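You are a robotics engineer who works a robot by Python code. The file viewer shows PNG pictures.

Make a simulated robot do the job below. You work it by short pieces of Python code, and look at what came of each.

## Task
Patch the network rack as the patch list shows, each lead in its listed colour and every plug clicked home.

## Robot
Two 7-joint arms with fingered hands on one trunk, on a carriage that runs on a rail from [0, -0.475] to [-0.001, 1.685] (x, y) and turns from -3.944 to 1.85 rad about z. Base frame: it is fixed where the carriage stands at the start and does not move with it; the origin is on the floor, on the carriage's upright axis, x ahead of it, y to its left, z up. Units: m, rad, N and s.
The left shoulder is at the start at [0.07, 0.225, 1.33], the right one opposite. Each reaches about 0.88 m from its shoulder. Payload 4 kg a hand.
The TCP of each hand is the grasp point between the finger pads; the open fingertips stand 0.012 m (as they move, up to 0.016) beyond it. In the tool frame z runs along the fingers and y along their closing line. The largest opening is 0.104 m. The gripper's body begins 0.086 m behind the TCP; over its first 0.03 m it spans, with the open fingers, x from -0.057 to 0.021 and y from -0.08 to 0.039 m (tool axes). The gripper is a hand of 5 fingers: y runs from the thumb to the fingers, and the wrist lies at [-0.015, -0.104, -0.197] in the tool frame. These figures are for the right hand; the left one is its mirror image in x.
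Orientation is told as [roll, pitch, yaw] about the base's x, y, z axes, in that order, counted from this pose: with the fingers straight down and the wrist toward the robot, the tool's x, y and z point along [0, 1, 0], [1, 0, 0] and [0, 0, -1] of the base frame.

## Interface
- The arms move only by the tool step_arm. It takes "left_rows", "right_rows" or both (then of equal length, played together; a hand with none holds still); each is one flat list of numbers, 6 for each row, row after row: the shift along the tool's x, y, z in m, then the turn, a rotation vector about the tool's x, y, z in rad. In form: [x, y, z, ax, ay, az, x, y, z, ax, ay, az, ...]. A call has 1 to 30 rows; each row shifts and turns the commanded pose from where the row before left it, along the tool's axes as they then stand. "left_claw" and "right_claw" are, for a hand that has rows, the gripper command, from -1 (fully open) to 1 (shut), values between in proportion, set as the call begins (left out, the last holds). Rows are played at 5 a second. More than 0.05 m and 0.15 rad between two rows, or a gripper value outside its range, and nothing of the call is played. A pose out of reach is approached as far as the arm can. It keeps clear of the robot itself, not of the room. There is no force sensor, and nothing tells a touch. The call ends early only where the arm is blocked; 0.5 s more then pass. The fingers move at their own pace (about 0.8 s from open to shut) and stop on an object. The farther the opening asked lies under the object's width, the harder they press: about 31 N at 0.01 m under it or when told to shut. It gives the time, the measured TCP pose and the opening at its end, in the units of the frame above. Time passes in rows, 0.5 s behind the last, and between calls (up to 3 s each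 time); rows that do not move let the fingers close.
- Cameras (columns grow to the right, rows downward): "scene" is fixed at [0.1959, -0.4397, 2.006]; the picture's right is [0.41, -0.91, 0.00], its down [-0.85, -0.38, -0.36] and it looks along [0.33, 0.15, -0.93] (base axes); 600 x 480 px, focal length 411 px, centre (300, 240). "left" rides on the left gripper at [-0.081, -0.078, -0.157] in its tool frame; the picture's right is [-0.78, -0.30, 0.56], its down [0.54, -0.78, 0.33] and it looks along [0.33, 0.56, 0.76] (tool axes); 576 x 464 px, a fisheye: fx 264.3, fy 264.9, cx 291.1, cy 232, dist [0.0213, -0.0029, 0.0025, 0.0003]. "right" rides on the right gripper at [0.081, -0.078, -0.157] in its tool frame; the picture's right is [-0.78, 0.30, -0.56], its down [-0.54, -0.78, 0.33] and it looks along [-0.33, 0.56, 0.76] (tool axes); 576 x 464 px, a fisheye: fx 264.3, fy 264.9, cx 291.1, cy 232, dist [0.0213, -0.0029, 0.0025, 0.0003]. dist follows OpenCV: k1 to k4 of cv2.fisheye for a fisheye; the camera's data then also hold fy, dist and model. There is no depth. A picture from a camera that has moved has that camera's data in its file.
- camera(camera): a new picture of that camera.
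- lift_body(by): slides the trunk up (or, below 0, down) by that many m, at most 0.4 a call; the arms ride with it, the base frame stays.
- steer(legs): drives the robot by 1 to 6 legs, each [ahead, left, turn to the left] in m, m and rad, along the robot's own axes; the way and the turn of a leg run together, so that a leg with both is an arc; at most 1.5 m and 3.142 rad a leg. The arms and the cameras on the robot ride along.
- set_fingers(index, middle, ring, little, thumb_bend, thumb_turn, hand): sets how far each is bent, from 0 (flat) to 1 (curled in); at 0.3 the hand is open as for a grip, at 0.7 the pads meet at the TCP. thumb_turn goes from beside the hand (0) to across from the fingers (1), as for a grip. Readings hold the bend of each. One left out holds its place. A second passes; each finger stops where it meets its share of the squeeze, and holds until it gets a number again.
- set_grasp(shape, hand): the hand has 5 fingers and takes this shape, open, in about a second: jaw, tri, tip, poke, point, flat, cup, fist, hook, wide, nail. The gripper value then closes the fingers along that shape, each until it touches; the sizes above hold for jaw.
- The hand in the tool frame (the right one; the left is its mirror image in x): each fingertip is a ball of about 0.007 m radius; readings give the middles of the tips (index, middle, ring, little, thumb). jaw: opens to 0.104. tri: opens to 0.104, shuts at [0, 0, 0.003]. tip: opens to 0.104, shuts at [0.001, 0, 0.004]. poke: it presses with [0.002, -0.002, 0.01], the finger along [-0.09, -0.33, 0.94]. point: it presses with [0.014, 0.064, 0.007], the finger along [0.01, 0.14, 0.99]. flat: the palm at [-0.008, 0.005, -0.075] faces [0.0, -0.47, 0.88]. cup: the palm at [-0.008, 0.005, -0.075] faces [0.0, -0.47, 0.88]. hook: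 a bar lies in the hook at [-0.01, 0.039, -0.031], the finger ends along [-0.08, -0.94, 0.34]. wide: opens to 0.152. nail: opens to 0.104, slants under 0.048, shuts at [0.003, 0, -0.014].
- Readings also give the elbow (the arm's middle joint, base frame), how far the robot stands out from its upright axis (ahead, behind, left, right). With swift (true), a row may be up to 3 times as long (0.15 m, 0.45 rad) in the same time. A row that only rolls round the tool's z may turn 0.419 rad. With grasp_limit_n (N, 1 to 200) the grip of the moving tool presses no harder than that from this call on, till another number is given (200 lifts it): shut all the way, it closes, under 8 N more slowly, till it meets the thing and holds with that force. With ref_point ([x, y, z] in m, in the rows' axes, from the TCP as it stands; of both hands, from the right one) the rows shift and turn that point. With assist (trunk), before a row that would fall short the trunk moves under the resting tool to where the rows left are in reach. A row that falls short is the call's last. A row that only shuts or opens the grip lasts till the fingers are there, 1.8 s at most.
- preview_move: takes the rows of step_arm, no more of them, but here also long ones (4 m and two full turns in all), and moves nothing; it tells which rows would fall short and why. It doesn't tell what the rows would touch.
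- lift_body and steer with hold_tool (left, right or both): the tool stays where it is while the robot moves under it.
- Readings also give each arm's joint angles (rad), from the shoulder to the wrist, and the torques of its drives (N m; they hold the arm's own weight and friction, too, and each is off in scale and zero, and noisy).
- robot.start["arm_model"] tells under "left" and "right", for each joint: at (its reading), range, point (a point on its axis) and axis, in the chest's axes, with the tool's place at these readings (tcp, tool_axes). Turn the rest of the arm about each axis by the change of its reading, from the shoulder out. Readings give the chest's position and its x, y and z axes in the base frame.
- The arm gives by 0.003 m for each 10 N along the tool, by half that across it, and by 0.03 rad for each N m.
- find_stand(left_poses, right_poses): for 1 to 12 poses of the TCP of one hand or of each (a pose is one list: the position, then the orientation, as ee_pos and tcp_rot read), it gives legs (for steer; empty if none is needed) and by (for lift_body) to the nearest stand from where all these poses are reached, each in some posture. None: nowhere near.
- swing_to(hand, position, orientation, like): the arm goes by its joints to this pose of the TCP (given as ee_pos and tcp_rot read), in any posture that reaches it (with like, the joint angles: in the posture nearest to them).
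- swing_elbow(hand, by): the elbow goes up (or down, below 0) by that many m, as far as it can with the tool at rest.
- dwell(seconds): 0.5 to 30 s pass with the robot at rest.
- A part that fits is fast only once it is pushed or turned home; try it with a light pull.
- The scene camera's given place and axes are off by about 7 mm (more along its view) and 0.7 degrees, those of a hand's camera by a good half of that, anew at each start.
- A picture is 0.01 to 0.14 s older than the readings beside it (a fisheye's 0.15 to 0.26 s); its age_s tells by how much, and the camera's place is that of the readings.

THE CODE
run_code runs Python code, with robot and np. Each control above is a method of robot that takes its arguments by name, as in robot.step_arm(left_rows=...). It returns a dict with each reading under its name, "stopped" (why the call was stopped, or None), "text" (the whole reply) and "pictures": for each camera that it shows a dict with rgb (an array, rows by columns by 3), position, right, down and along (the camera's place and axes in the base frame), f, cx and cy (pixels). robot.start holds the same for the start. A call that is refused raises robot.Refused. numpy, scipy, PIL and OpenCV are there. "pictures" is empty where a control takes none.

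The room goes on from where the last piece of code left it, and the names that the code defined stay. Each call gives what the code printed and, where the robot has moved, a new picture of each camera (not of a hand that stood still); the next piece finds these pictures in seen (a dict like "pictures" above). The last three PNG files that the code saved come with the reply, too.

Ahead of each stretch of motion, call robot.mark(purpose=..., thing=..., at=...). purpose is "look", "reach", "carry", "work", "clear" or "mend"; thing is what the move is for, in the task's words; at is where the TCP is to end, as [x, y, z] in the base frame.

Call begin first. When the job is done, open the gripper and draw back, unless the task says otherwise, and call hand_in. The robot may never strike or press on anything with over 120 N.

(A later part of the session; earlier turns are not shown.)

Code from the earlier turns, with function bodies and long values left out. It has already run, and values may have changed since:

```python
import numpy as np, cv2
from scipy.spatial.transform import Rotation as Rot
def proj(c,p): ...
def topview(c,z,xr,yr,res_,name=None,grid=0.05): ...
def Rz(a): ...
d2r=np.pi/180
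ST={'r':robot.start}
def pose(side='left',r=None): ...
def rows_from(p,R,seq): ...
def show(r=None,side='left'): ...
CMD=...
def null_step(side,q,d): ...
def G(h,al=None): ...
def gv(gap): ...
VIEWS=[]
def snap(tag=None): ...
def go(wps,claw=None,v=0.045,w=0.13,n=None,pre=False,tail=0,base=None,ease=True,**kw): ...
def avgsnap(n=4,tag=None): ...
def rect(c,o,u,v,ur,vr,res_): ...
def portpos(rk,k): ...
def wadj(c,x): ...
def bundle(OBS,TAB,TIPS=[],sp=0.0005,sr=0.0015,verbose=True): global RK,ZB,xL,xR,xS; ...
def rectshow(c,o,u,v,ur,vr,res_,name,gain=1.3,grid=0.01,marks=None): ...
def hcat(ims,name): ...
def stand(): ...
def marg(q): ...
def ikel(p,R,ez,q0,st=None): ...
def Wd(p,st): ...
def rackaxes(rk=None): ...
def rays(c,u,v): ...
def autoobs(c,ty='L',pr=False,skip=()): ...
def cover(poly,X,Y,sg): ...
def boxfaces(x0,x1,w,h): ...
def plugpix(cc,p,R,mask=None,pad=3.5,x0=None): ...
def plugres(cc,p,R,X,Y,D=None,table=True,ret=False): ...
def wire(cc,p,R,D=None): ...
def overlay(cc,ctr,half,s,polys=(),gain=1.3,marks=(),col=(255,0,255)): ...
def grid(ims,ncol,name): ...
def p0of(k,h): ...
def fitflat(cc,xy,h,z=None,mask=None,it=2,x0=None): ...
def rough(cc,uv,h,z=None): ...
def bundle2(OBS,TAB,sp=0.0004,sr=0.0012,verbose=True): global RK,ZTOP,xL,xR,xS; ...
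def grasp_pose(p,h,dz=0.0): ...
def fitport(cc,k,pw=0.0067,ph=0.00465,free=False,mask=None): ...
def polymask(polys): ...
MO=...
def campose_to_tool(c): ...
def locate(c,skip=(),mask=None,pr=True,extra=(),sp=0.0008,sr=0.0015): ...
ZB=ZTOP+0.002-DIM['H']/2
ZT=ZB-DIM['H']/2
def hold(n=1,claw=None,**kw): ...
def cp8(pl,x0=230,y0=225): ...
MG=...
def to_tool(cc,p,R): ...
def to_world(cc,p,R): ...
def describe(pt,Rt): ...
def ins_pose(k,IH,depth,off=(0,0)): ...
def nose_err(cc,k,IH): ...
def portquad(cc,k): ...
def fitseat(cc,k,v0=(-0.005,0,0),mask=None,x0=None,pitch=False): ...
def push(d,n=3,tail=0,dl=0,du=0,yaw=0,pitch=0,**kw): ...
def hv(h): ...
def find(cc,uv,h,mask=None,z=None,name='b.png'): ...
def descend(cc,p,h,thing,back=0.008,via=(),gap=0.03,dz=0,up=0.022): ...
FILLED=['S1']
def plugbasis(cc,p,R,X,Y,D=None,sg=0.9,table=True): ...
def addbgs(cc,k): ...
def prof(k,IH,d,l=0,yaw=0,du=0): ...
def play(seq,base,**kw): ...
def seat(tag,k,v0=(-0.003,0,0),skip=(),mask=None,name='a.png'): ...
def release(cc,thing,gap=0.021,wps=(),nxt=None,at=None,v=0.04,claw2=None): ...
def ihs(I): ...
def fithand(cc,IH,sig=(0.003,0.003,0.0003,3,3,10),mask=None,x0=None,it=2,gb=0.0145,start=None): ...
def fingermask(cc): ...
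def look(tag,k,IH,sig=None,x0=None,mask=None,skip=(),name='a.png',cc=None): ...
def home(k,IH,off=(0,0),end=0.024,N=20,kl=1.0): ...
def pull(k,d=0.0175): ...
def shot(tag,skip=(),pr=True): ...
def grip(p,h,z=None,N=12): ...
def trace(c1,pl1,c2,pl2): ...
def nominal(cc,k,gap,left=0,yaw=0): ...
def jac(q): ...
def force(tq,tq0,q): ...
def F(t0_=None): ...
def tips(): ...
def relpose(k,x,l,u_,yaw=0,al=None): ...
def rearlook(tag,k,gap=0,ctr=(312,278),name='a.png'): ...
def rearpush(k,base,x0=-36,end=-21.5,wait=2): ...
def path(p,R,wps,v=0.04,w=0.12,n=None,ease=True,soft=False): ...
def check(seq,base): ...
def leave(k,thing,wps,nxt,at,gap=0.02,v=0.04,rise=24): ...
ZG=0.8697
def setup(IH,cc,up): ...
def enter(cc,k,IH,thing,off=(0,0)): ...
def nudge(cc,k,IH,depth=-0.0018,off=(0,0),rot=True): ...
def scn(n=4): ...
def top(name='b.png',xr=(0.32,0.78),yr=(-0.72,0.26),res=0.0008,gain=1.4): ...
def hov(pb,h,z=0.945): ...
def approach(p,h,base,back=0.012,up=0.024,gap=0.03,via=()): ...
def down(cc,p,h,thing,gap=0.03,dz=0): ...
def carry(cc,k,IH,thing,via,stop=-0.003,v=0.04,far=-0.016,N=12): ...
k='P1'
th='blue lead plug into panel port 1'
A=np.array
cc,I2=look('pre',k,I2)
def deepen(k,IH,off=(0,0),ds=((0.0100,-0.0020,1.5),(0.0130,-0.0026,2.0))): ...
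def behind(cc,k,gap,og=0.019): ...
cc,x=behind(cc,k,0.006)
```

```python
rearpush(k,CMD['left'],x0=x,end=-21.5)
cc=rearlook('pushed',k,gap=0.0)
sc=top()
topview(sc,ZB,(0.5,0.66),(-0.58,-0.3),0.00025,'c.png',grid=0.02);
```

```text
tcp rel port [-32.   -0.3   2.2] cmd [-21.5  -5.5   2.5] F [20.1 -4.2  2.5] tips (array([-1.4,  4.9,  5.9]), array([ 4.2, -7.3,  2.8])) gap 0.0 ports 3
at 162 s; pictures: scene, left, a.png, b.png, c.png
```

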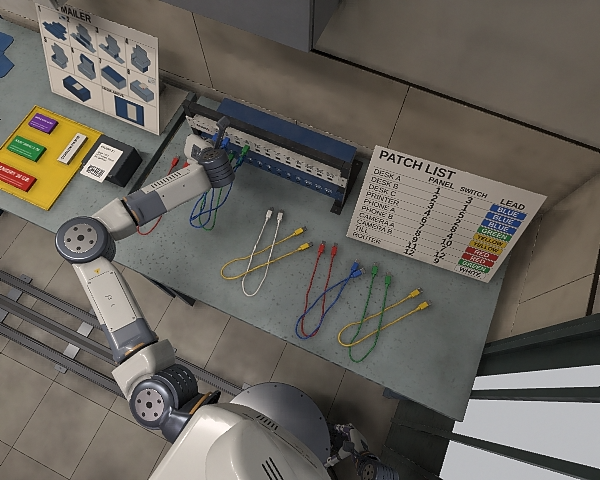

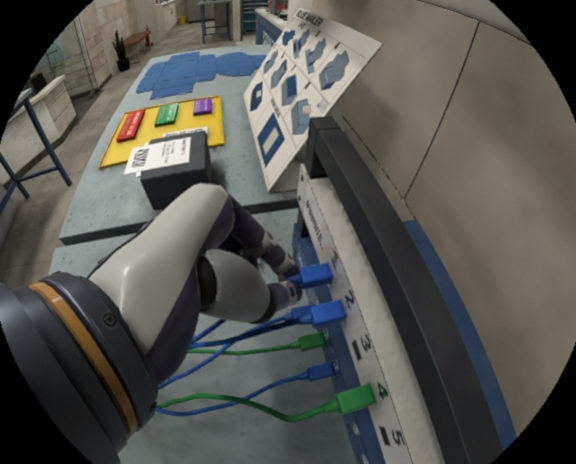

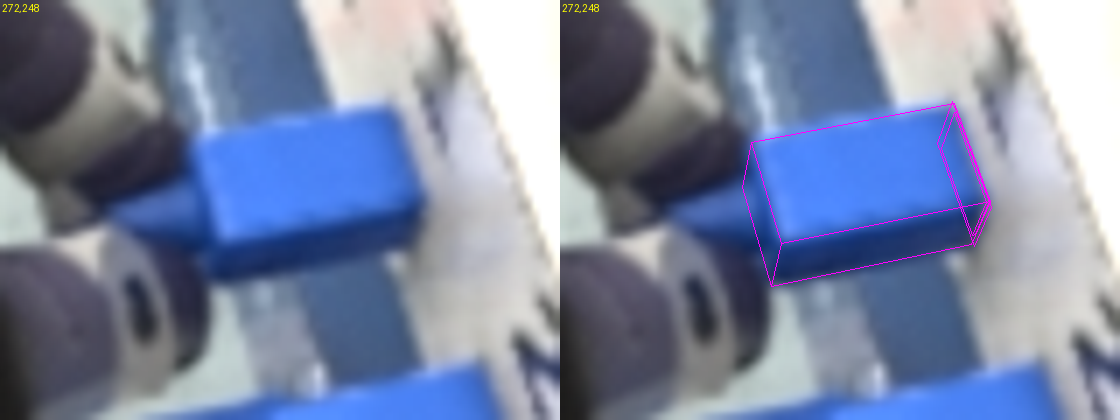

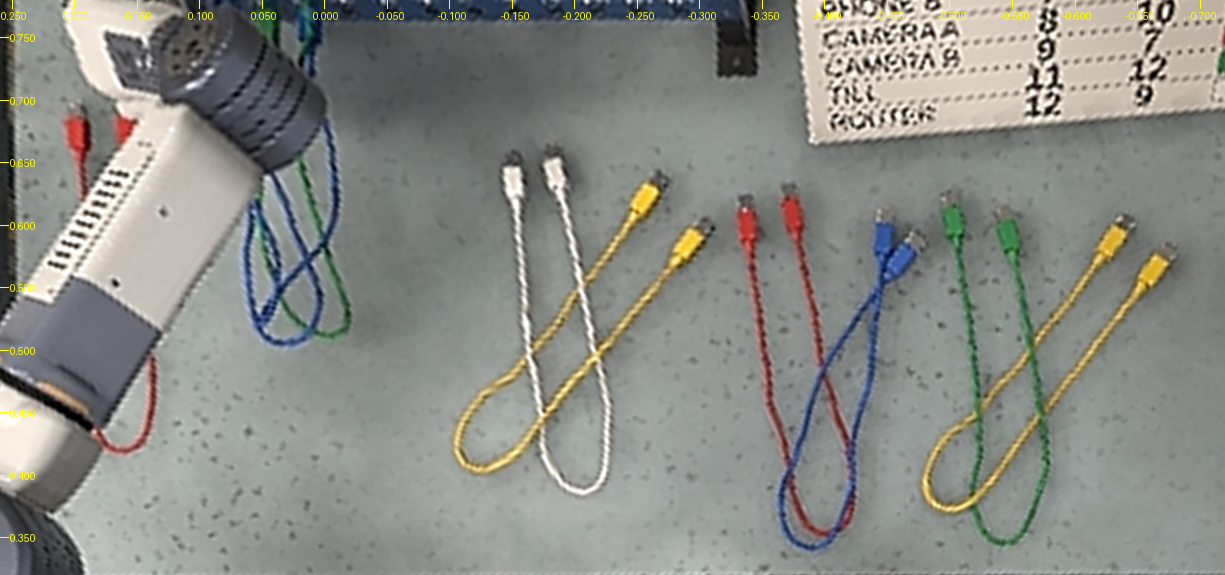

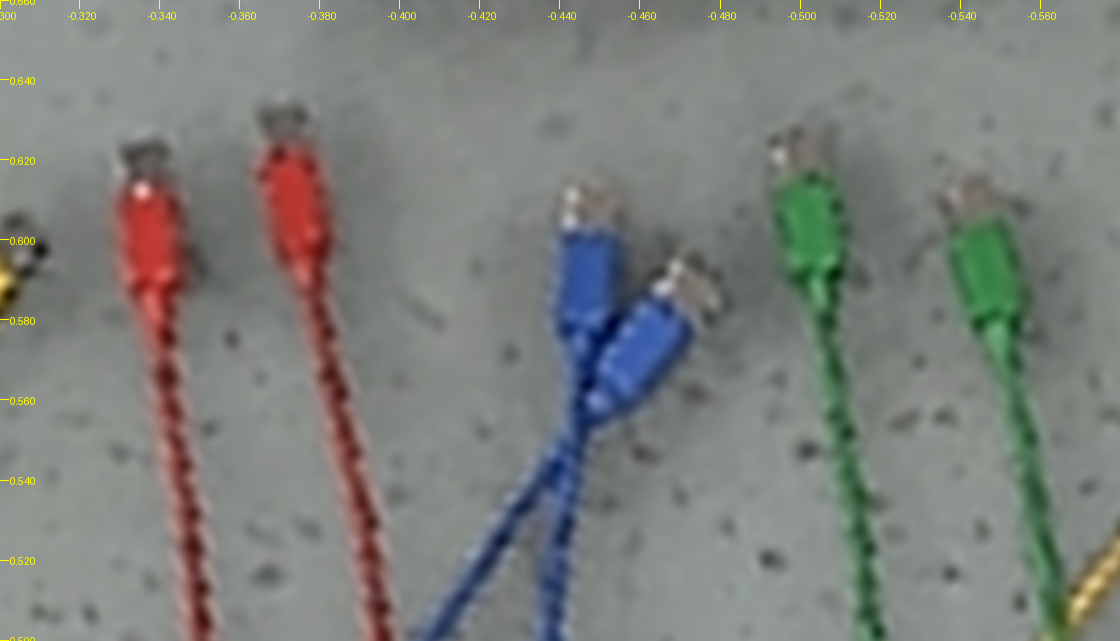

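```python
FILLED.append('P1')
sc=scn(12); sc['rgb']=np.clip(sc['rgb']*1.15,0,255)
topview(sc,ZT+0.003,(0.37,0.6),(-0.28,-0.08),0.00025,'a.png',grid=0.02)
topview(sc,ZT+0.003,(0.33,0.62),(-0.68,-0.32),0.0003,'b.png',grid=0.02)
print([(i,v.get('tag'),np.round(v['position'],2)) for i,v in enumerate(VIEWS) if v['position'][1]<-0.2])
```

```text
[(0, 'way1', array([ 0.57, -0.26,  1.14])), (33, 'hov', array([ 0.6 , -0.22,  1.12])), (34, 'shut', array([ 0.62, -0.24,  1.04])), (69, 'hover', array([ 0.6 , -0.29,  1.12])), (70, 'near', array([ 0.6 , -0.29,  1.07])), (71, 'shut', array([ 0.61, -0.3 ,  1.04]))]
at 162 s; pictures: a.png, b.png
```

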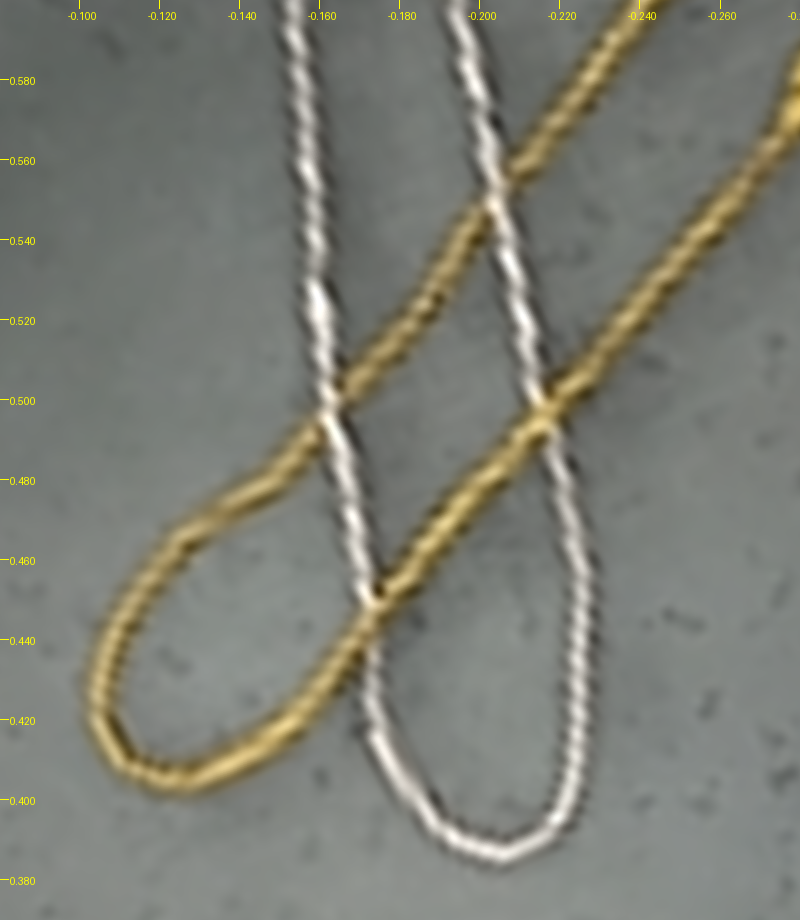

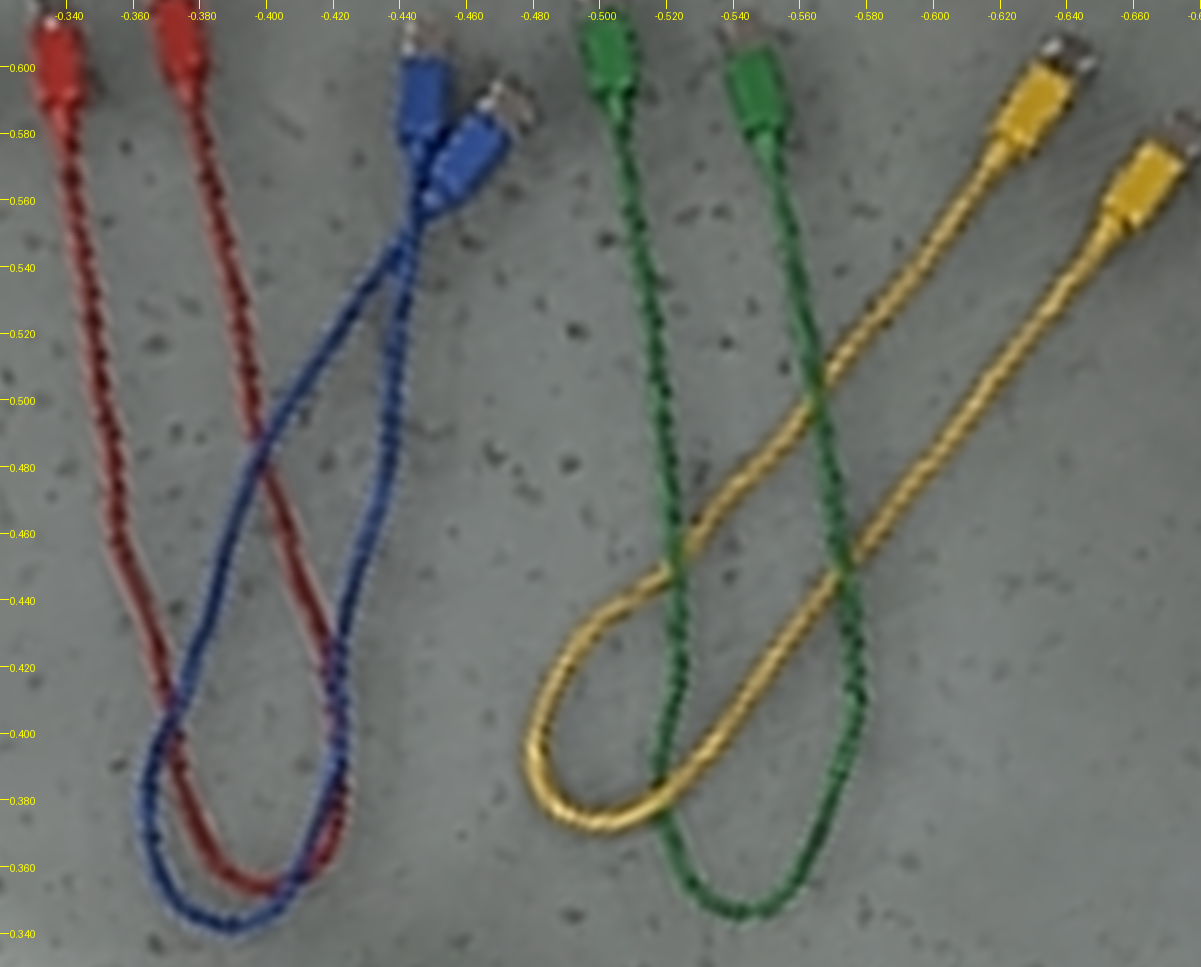

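```python
def nearpose(p,h,back=0.012,up=0.024):
    tp,tR=grasp_pose(p,h); tp[2]=ZG; return tp-hv(h)*back+[0,0,up],tR
def front(xy,h): return np.r_[np.array(xy)+hv(h)[:2]*0.0115,ZB]
def leave(k,thing,wps,nxt,at,gap=0.02,gap2=0.027,v=0.042,rise=24,first=None):
    seq=list(first or [relpose(k,-40,0,rise*0.5,3),relpose(k,-46,0,rise,3)]); seq+=path(*seq[-1],list(wps),v=v,w=0.13,soft=True); seq+=[seq[-1]]
    s0=[relpose(k,-33,-0.5,3.5,3),relpose(k,-37,0,4.5,3)]
    check(s0+seq,CMD['left'])
    robot.mark(purpose='clear',thing=thing,at=[float(a) for a in relpose(k,-46,0,rise)[0]])
    play(s0,CMD['left'],left_claw=gv(gap),grasp_limit_n=12)
    robot.mark(purpose='reach',thing=nxt,at=[float(a) for a in at])
    r=play(seq,CMD['left'],left_claw=gv(gap2)); print('  rows',len(seq),'q',np.round(r['left_joint angles'],2),'el',r['left_elbow'],'t',r['clock'])
h=-38; p=front((0.585,-0.2915),h); NP=nearpose(p,h)
leave('P1','blue lead plug in panel port 1',[(A([0.68,-0.01,1.06]),G(-4)),(A([0.645,-0.12,1.04]),G(-17)),(A([0.585,-0.245,0.95]),G(-33)),NP],'yellow lead plug for switch port 4',np.r_[p[:2],ZG])
cc=shot('near',pr=True)
p,h=find(cc,proj(cc,p-hv(h)*0.0115),h)
```

```text
rows 16 q [ 1.71  0.9  -2.18  2.24 -2.74  1.43 -0.18] el [0.3666, 0.0092, 1.1674] t 166.3
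  locate ['P5', 'P6', 'P7', 'P8', 'P9', 'P10', 'P11', 'P12', 'S4', 'S5', 'S6', 'S7', 'S8', 'S9', 'S10', 'S11', 'S12'] [-1.  -0.4 -0.3  1.2  0.1 -3. ] rms 0.26 tcp [ 0.5701 -0.2798  0.8898]
  plug [ 0.5934 -0.2979  0.8646] -41.4 fit 0.71
at 166 s; pictures: scene, left, b.png
```

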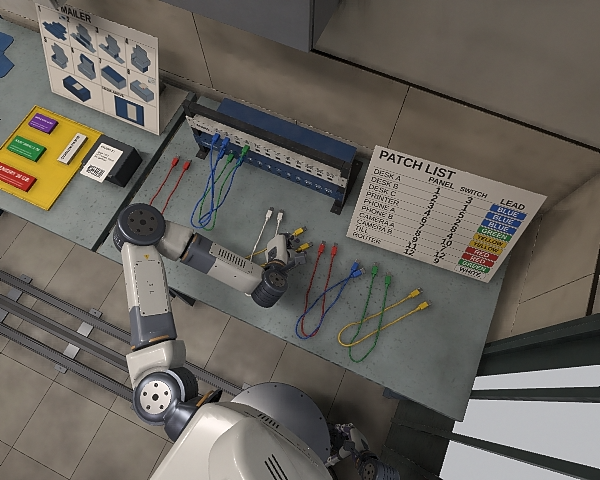

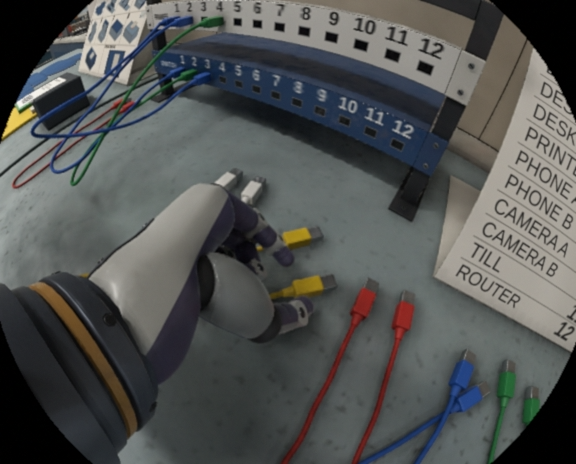

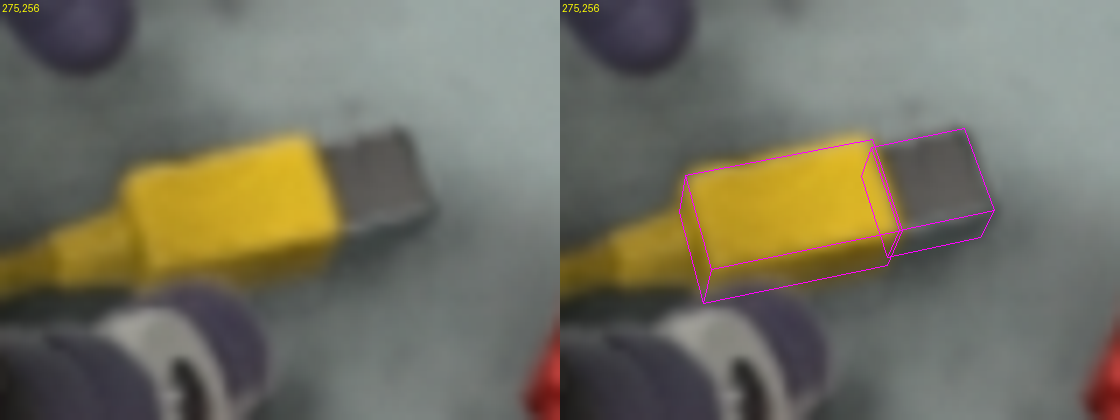

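```python
down(cc,p,h,'yellow lead plug for switch port 4',gap=0.027)
cc,IH=grip(p,h,N=20)
```

```text
down: err [-2.8  2.   2. ] [ 5.  1. -6.] q [ 1.68  0.9  -2.19  2.19 -2.79  1.34 -0.21] gap 0.0292
  gap 0.016 tips [-0.0078, 0.0109, 0.0033] [-0.001, -0.011, 0.0019] tq [11.88, -0.71, 4.59, 0.41, -0.51, 0.53, -0.15] t 169.0
  moved [ 1.1 -1.1  0. ] -10.9 in hand [18.6 -0.7 -6.9] [ -0.3  -0.2 -10.6] 0.7 tcp z 0.8716 ports 18
at 170 s; pictures: scene, left, a.png
```

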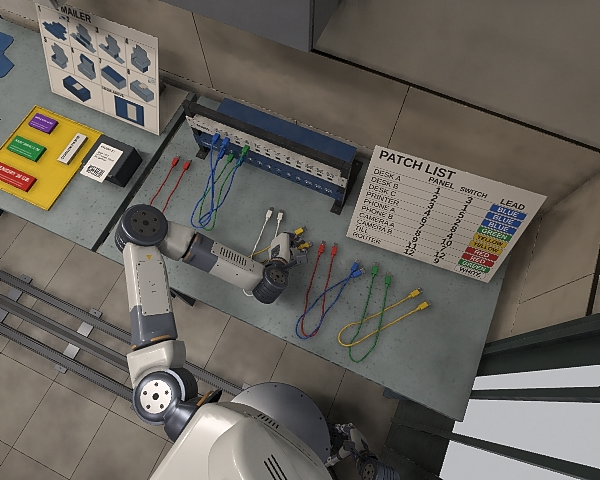

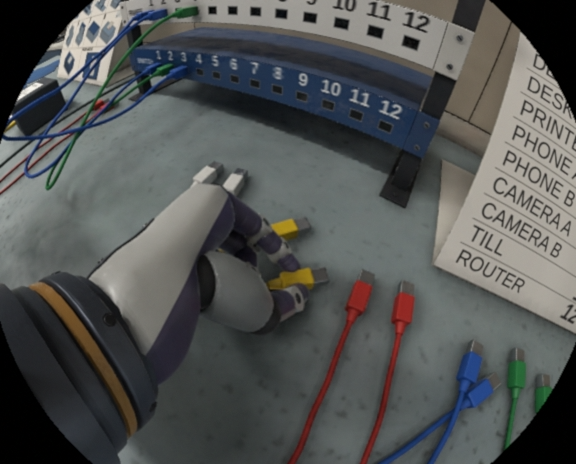

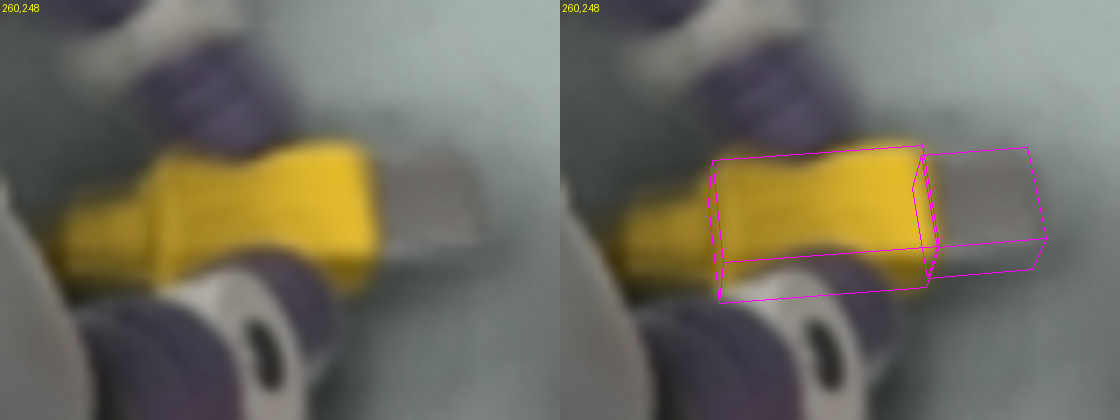

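```python
cc=shot('shut',pr=False); pg,hg,e=fitflat(cc,p,h-12,mask=MG); IH=to_tool(cc,pg,Rz(hg*d2r)); print(pg,hg,ihs(IH),e)
grid([overlay(cc,(300,278),(40,30),7,gain=1.6),overlay(cc,(300,278),(40,30),7,wire(cc,pg,Rz(hg*d2r)),gain=1.6)],2,'a.png')
print({k_:v_ for k_,v_ in ST['r'].items() if k_.startswith('left') })
```

```text
[ 0.59456094 -0.29765573  0.86463827] -47.354765620719334 [18.1 -0.1 -6.7] [-0.3 -0.2 -5.7] 0.8153397573004021
{'left_ee_pos': [0.5798, -0.2854, 0.8712], 'left_tcp_rot': [-0.692, -0.003, 0.843], 'left_finger_gap': 0.016, 'left_shape': 'tip', 'left_bend': [0.68, 1.0, 1.0, 1.0, 0.65, 1.0], 'left_fingertips': [[-0.0078, 0.0109, 0.0033], [0.0083, -0.0018, -0.0592], [0.0253, -0.005, -0.065], [0.0369, -0.0064, -0.0703], [-0.001, -0.011, 0.0019]], 'left_joint angles': [1.677, 0.895, -2.192, 2.189, -2.793, 1.339, -0.208], 'left_joint torques': [11.88, -0.71, 4.59, 0.41, -0.51, 0.53, -0.15], 'left_elbow': [0.3682, 0.0077, 1.1626], "left joints allow a turn about the tool's z of": [0.0, -6.283]}
at 170 s; pictures: a.png
```

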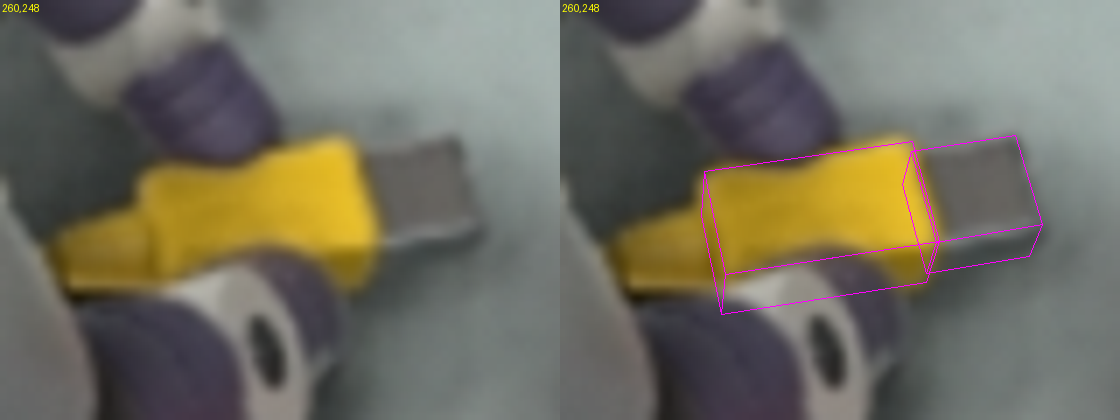

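```python
hold(1,1.0,grasp_limit_n=14)
cc=shot('shut',pr=False); pg,hg,e=fitflat(cc,p,h-4,mask=MG); IH=to_tool(cc,pg,Rz(hg*d2r)); print(pg,hg,ihs(IH),e)
grid([overlay(cc,(300,278),(40,30),7,gain=1.6),overlay(cc,(300,278),(40,30),7,wire(cc,pg,Rz(hg*d2r)),gain=1.6)],2,'a.png')
```

```text
gap 0.015 tips [-0.0025, 0.0106, 0.0028] [-0.0021, -0.0119, 0.0022] tq [11.8, -1.32, 4.63, 0.86, -0.5, 0.25, -0.14] t 170.3
[ 0.59516475 -0.29715627  0.86463827] -43.76765827272115 [18.1  0.8 -6.4] [-0.3 -0.2 -2.1] 0.6727998927587542
at 171 s; pictures: scene, a.png
```

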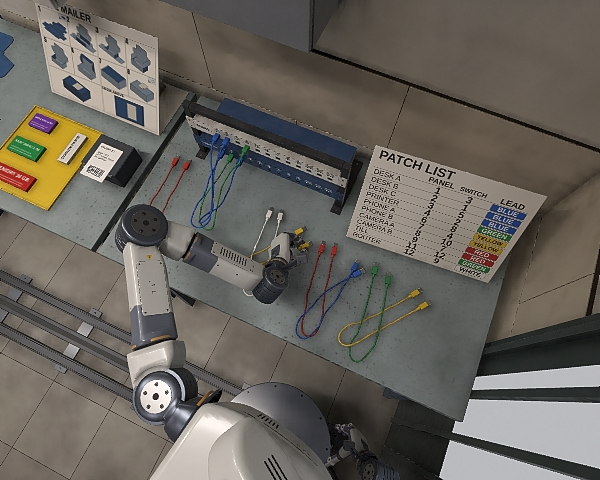

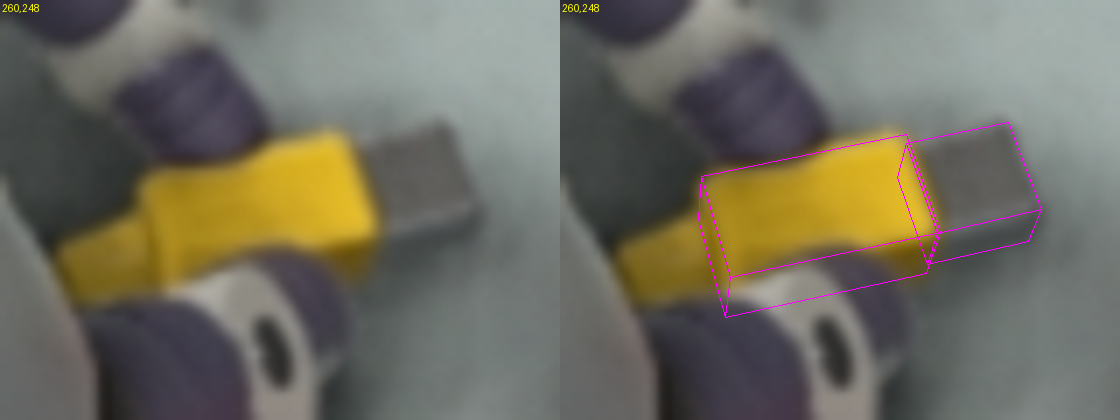

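```python
for i in range(3):
    r=robot.camera(camera='left'); print({k_:v_ for k_,v_ in r.items() if k_ in('left_finger_gap','left_bend','left_fingertips','clock')})
print(r['text'][:1500])
print(F())
```

```text
{}
{}
{}
taken
[-5.   1.3  1. ]
at 171 s; pictures: none, as the robot has not moved
```

```python
k='S4'; th='yellow lead plug into switch port 4'
robot.mark(purpose='carry',thing=th,at=[float(a) for a in ins_pose(k,IH,0.012)[0]])
p0,R0_=CMD['left']
r=play([(p0+[0,0,0.005],R0_),(p0+[0.001,0.001,0.012],R0_),(p0+[0.001,0.001,0.013],R0_)],CMD['left'])
print(r['left_finger_gap'],r['left_bend'],tips())
cc=shot('lift',pr=False)
I2,e,v=fithand(cc,IH,(0.003,0.003,0.0005,4,10,15)); print(ihs(I2),e)
grid([overlay(cc,(300,278),(40,30),7,gain=1.6),overlay(cc,(300,278),(40,30),7,wire(cc,*to_world(cc,*I2)),gain=1.6)],2,'a.png')
```

```text
0.0143 [0.66, 1.0, 1.0, 1.0, 0.65, 1.0] (array([-0.9, 11.7,  2.6]), array([ -2.1, -13.3,   0.9]))
[18.1  0.7 -6.4] [-2.  -0.7 -0. ] 0.7554363558812496
at 172 s; pictures: scene, left, a.png
```

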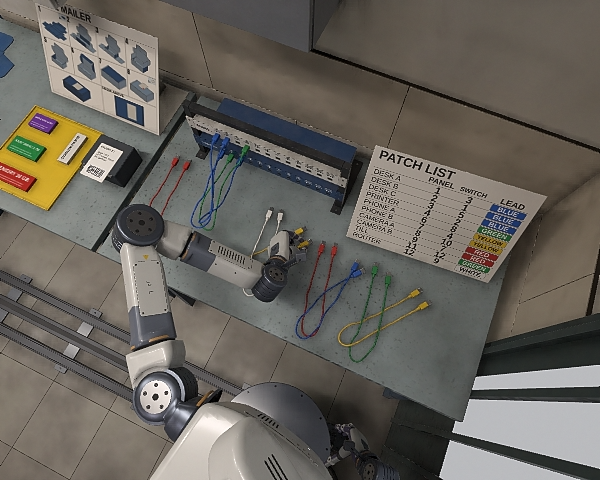

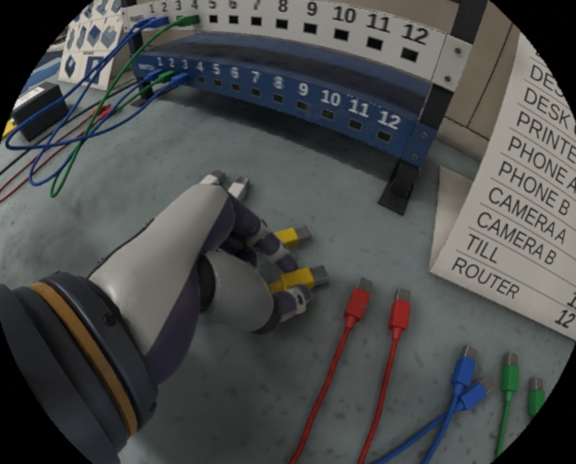

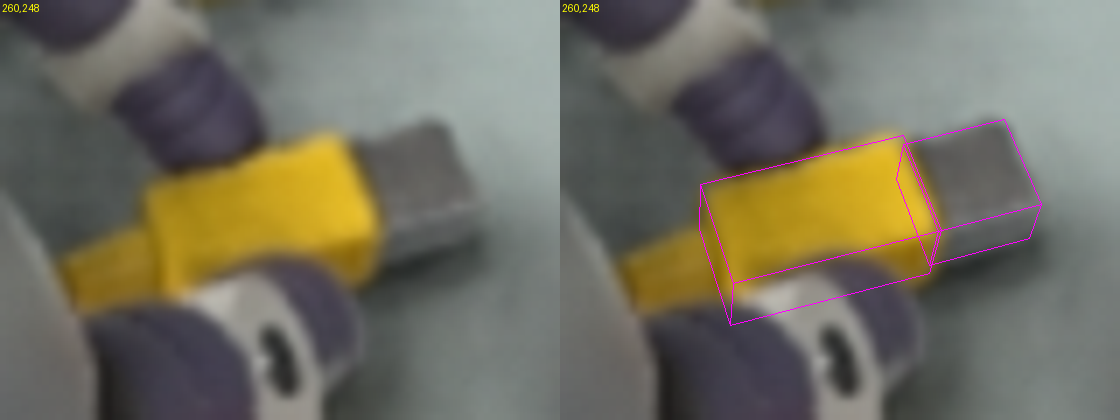

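```python
IH=(I2[0],IH[1]@Rot.from_rotvec(0.7*Rot.from_matrix(IH[1].T@I2[1]).as_rotvec()).as_matrix()); print(ihs(IH))
carry(cc,k,IH,th,[(A([0.61,-0.255,0.925]),G(-32)),(A([0.655,-0.17,0.945]),G(-14)),(A([0.683,-0.09,0.938]),G(-1))],N=15)
cc,I2=look('pre',k,IH)
```

```text
[18.1  0.7 -6.4] [-1.5 -0.6 -0.7]
  carry rows 13 q [ 1.8   1.01 -2.12  1.66 -2.42  1.42 -0.32] gap 0.0157 t 174.7
  in hand [17.4  0.2 -6.9] [-1.6 -0.6 -2.2] fit 0.75 shift [ 0.9 -0.1 -0. ] | free [17.4  0.2 -6.9] [-1.7 -0.7 -2.2] | tips [-0.9 11.7  2.6] [  0.1 -13.8   2. ]
  nose (in,left,up) mm [-2.5 -0.4  1.8] rot deg [ 0.2  0.1 -1.9] tq [-1.07, 0.27, -0.08] ports 9
at 175 s; pictures: scene, left, a.png
```

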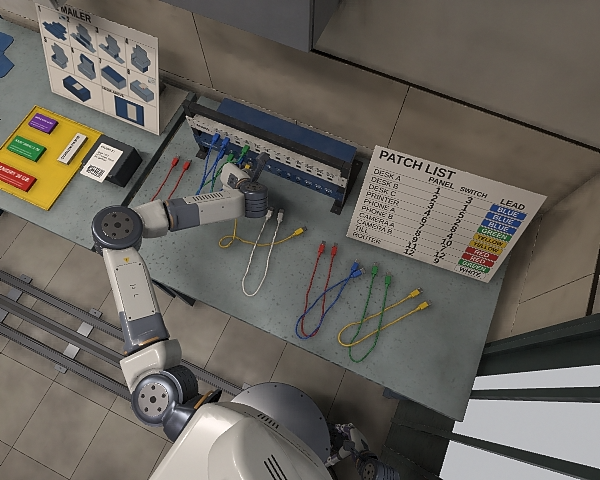

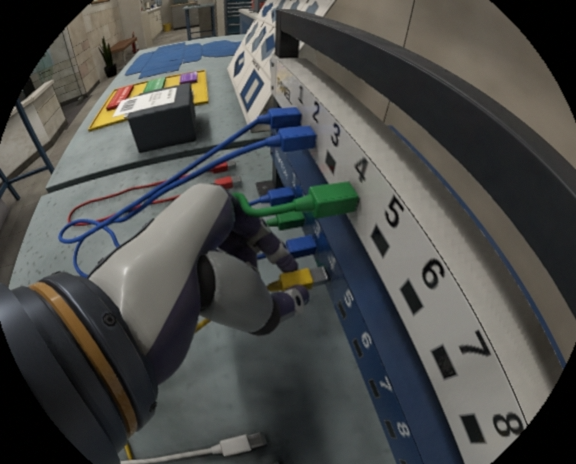

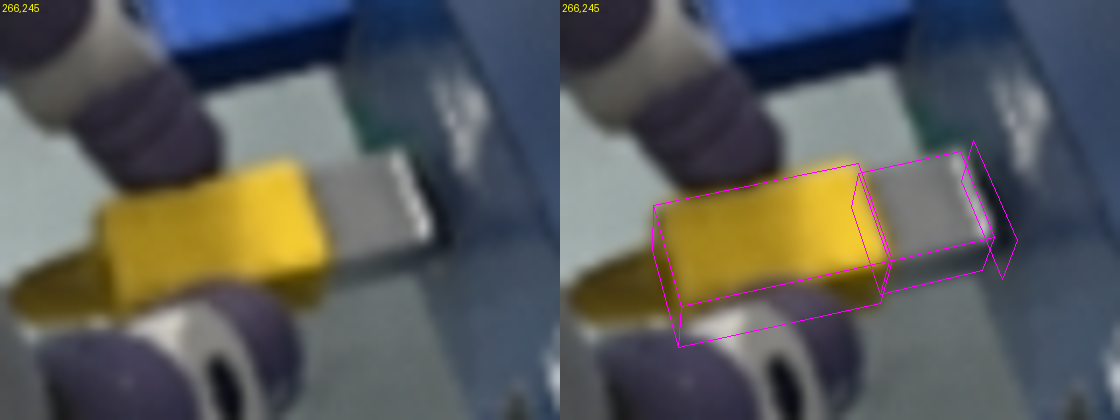

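```python
nudge(cc,k,I2)
cc,I2=look('pre',k,I2)
```

```text
in hand [17.5  0.4 -6.9] [-2.  -0.6 -2. ] fit 0.78 shift [-0.1  0.1 -0. ] | free [17.5  0.4 -6.9] [-2.6 -0.3 -1.9] | tips [-1.4 12.2  3.9] [ -0.7 -12.3   1.9]
  nose (in,left,up) mm [-1.6 -0.3 -0.2] rot deg [-0.3 -0.   0.4] tq [-1.0, 0.34, -0.13] ports 9
at 176 s; pictures: scene, a.png
```

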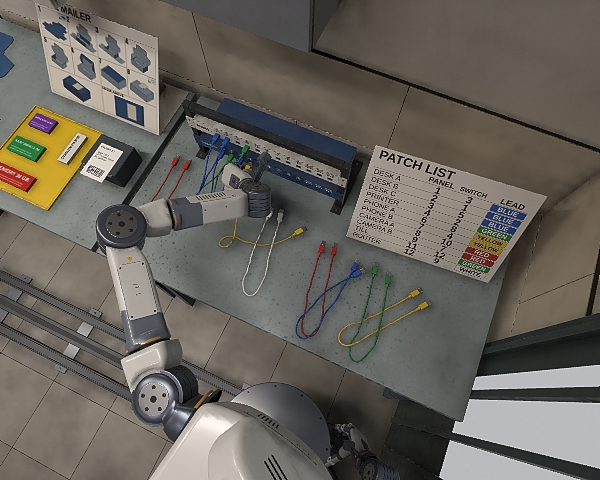

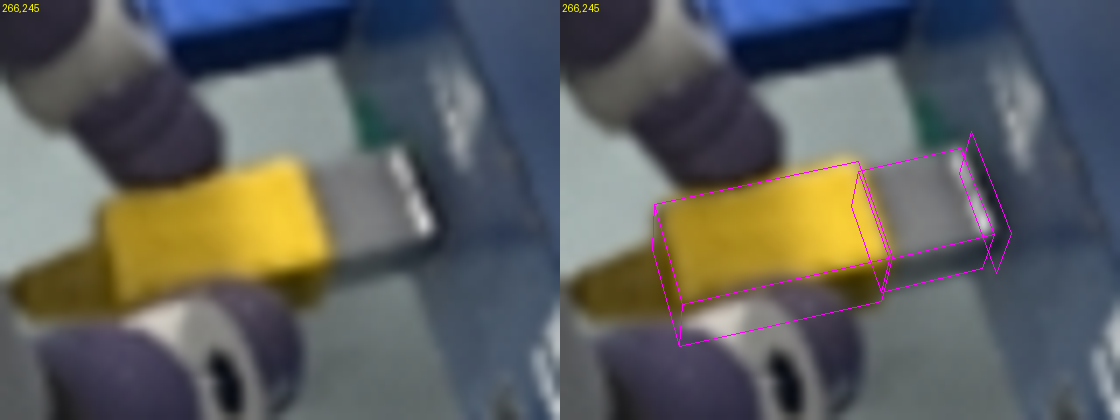

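```python
cc,v=enter(cc,k,I2,th)
if -v[0]<0.0102 and F()[0]<6: cc,v=deepen(k,I2)
```

```text
seat S4 gap mm 9.3 left -0.2 yaw -0.1 fit 0.83
  tcp rel port [-25.6  -2.    7.6] cmd [-22.9  -2.5   7. ] tq [-1.44, -0.37, -0.03] gap 0.0108
  F [ 3.3 -1.2  1.4] (array([-1.4, 12.2,  3.9]), array([  1.2, -11.1,   1.3]))
  seat S4 gap mm 5.6 left 0.2 yaw -0.1 fit 1.17
  tcp rel port [-21.3  -3.    8.4] cmd [-16.3  -3.9   7. ] tq [-1.8, -0.9, 0.01] gap 0.0093
  F [ 6.4 -2.   1.4] (array([-0.2, 12.9,  3.9]), array([  2.1, -10.2,   1.6]))
at 178 s; pictures: scene, left, a.png
```

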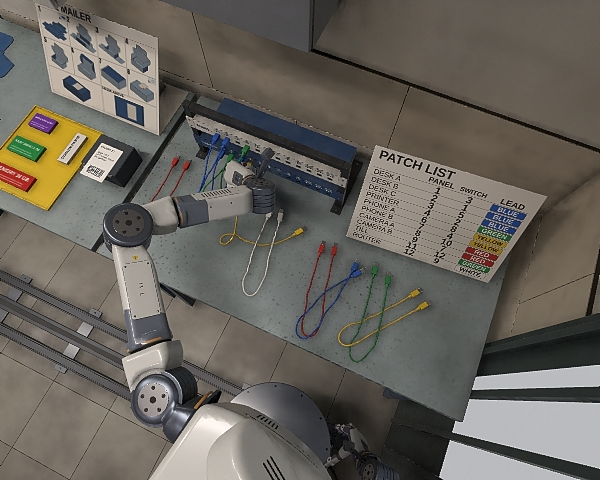

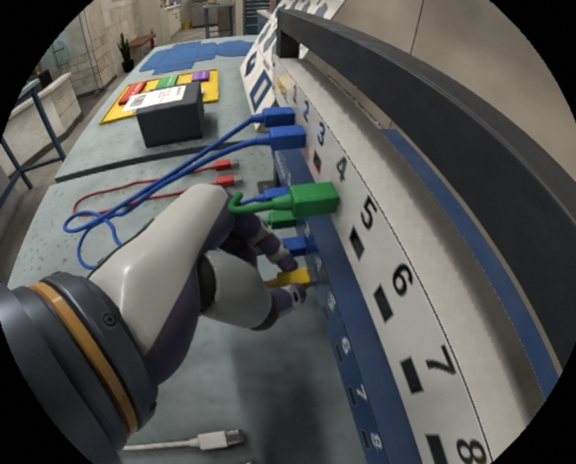

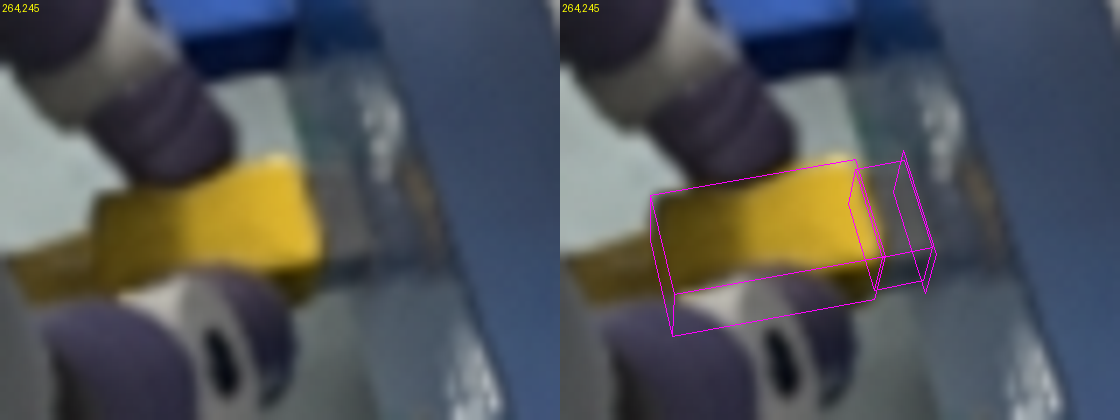

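```python
def finish(cc,k,gap,push_=True):
    cc,x=behind(cc,k,gap); addbgs(cc,k)
    v,w_=fitseat(cc,k,(-gap,0,0),mask=MO)
    if push_ and 0.002<-v[0]<gap+0.002 and abs(v[1])<0.0022:
        rearpush(k,CMD['left'],x0=x,end=-21.5); cc=rearlook('pushed',k,gap=0.0)
    else: print('NOT pushed, x',x)
    return cc
cc=finish(cc,k,-v[0])
```

```text
tcp rel port [-41.1  -0.7   3.9] cmd [-40.6  -0.    3.3] F [-1.7  0.3  0.7] tips (array([ 0.2, 17.3,  4. ]), array([  0.1, -17.8,   2.4])) gap 0.0186 ports 8
  seat S4 gap mm 5.4 left -0.1 yaw -0.0 fit 1.03
  tcp rel port [-32.7  -1.8   2.7] cmd [-21.5  -5.5   2.5] F [18.4 -3.9  3. ] tips (array([-1.1,  9.6,  4.7]), array([ 3. , -7. ,  1.3])) gap 0.0001 ports 9
at 182 s; pictures: scene, left, a.png
```

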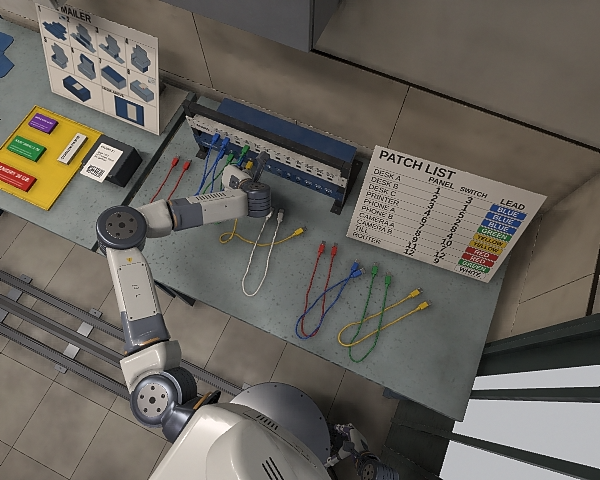

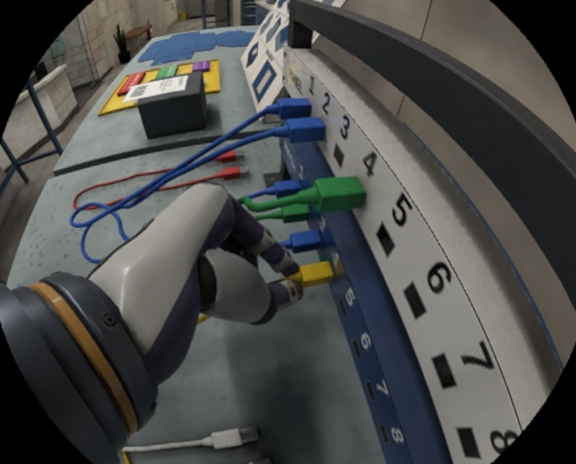

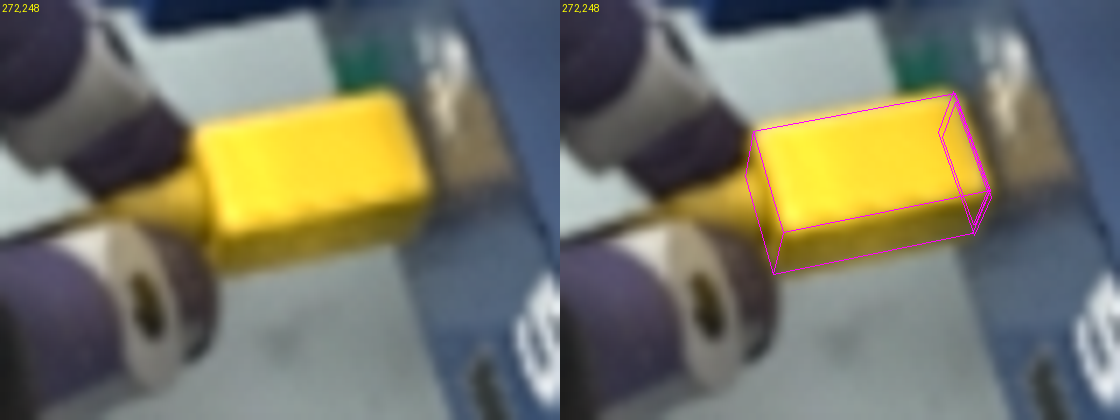

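```python
FILLED.append('S4')
vs=[v_ for v_ in VIEWS if v_['position'][1]<-0.3]
print([(v_.get('tag'),np.round(v_['position'],3),'tool' in v_) for v_ in vs])
ims=[]
for v_ in [vs[-4],vs[-1]]:
    ctr=proj(v_,A([0.578,-0.455,ZB])); ims.append(overlay(v_,ctr,(40,40),7,gain=1.6))
grid(ims,2,'a.png')
v_=dict(vs[-1]); v_['rgb']=np.clip(v_['rgb']*1.5,0,255)
topview(v_,ZB,(0.52,0.64),(-0.53,-0.40),0.00015,'b.png',grid=0.01);
```

```text
[('near', array([ 0.492, -0.317,  1.063]), False), ('shut', array([ 0.5  , -0.32 ,  1.043]), False), ('shut', array([ 0.5  , -0.32 ,  1.043]), False), ('shut', array([ 0.5  , -0.32 ,  1.043]), False), ('lift', array([ 0.501, -0.317,  1.056]), False)]
at 182 s; pictures: a.png, b.png
```

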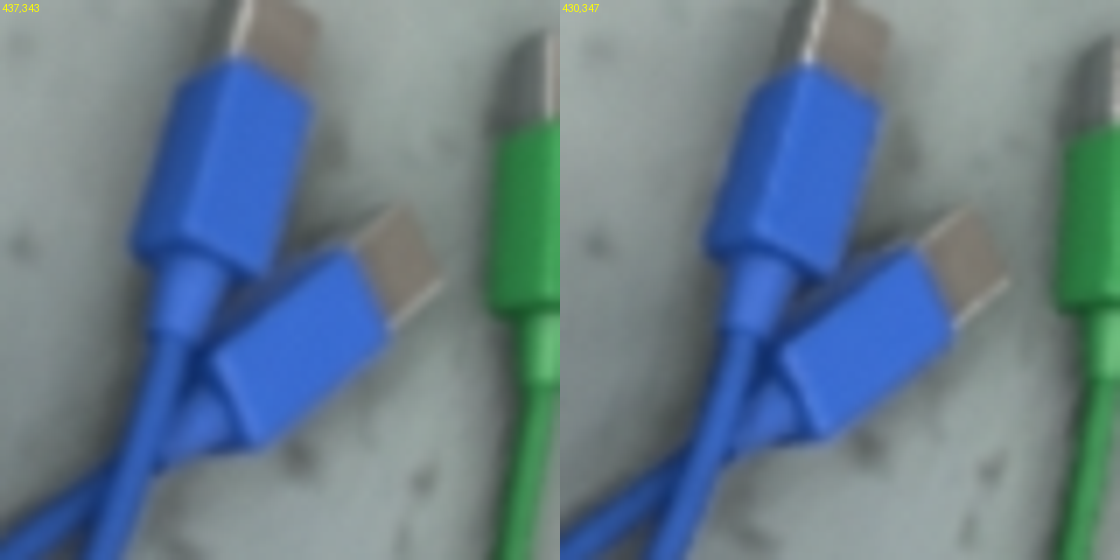

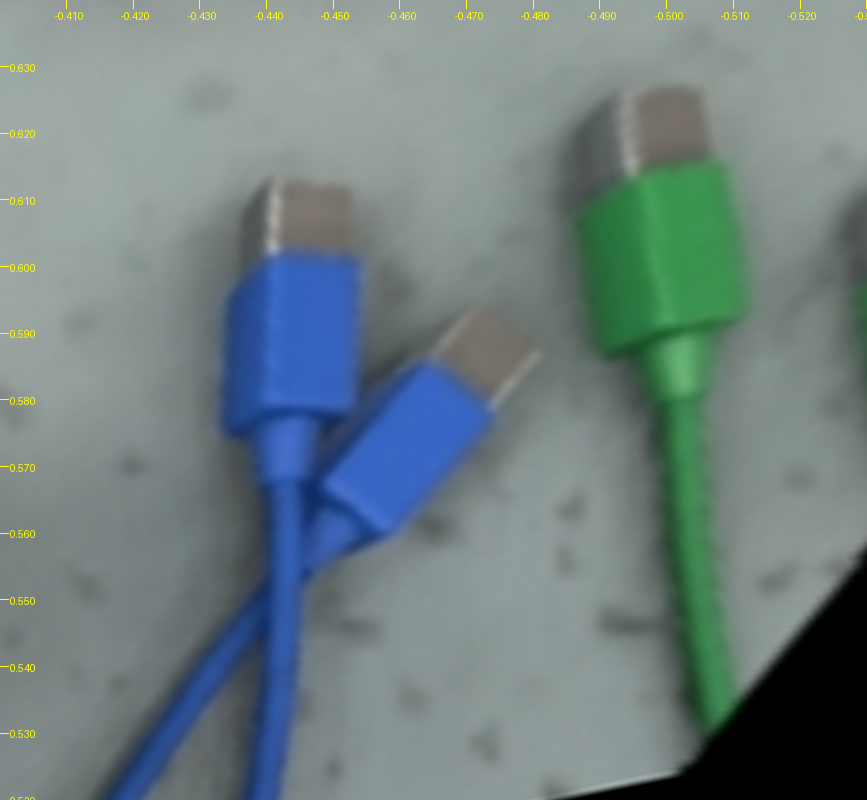

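```python
v_=vs[-1]
pc1,hc1,e1=fitflat(v_,front((0.5876,-0.4436),-3),-3,mask=MO); pc2,hc2,e2=fitflat(v_,front((0.5706,-0.457),-44),-44,mask=MO); print(pc1,hc1,e1,pc2,hc2,e2)
h=-3; p=front((0.588,-0.445),h); NP=nearpose(p,h,back=0.004,up=0.026)
leave('S4','yellow lead plug in switch port 4',[(A([0.675,-0.11,0.962]),G(0)),(A([0.625,-0.28,0.96]),G(-2)),(A([0.585,-0.415,0.925]),G(-3)),NP],'crossed blue lead plug, to uncross it',np.r_[p[:2],ZG],gap2=0.021,first=[relpose('S4',-41,0,12,3),relpose('S4',-47,-6,22,3)])
cc=shot('near',pr=True)
p,h=find(cc,proj(cc,p-hv(h)*0.0115),h)
```

```text
[ 0.59962939 -0.44349791  0.86463827] -1.0832394169516883 0.9197672815068502 [ 0.57963878 -0.46479319  0.86463827] -40.207330769372135 1.2056859460626936
  rows 17 q [ 1.7   0.07 -2.06  1.64 -1.99  1.84  0.35] el [0.4414, -0.2563, 1.1842] t 187.4
  locate ['P5', 'P6', 'P7', 'P8', 'P9', 'P10', 'P11', 'P12', 'S6', 'S7', 'S8', 'S9', 'S10', 'S11', 'S12'] [-0.3 -0.8 -0.1  1.  -0.3 -1.1] rms 0.24 tcp [ 0.5765 -0.4445  0.8982]
  plug [ 0.6001 -0.4458  0.8646] -14.2 fit 1.15
at 187 s; pictures: scene, left, b.png
```

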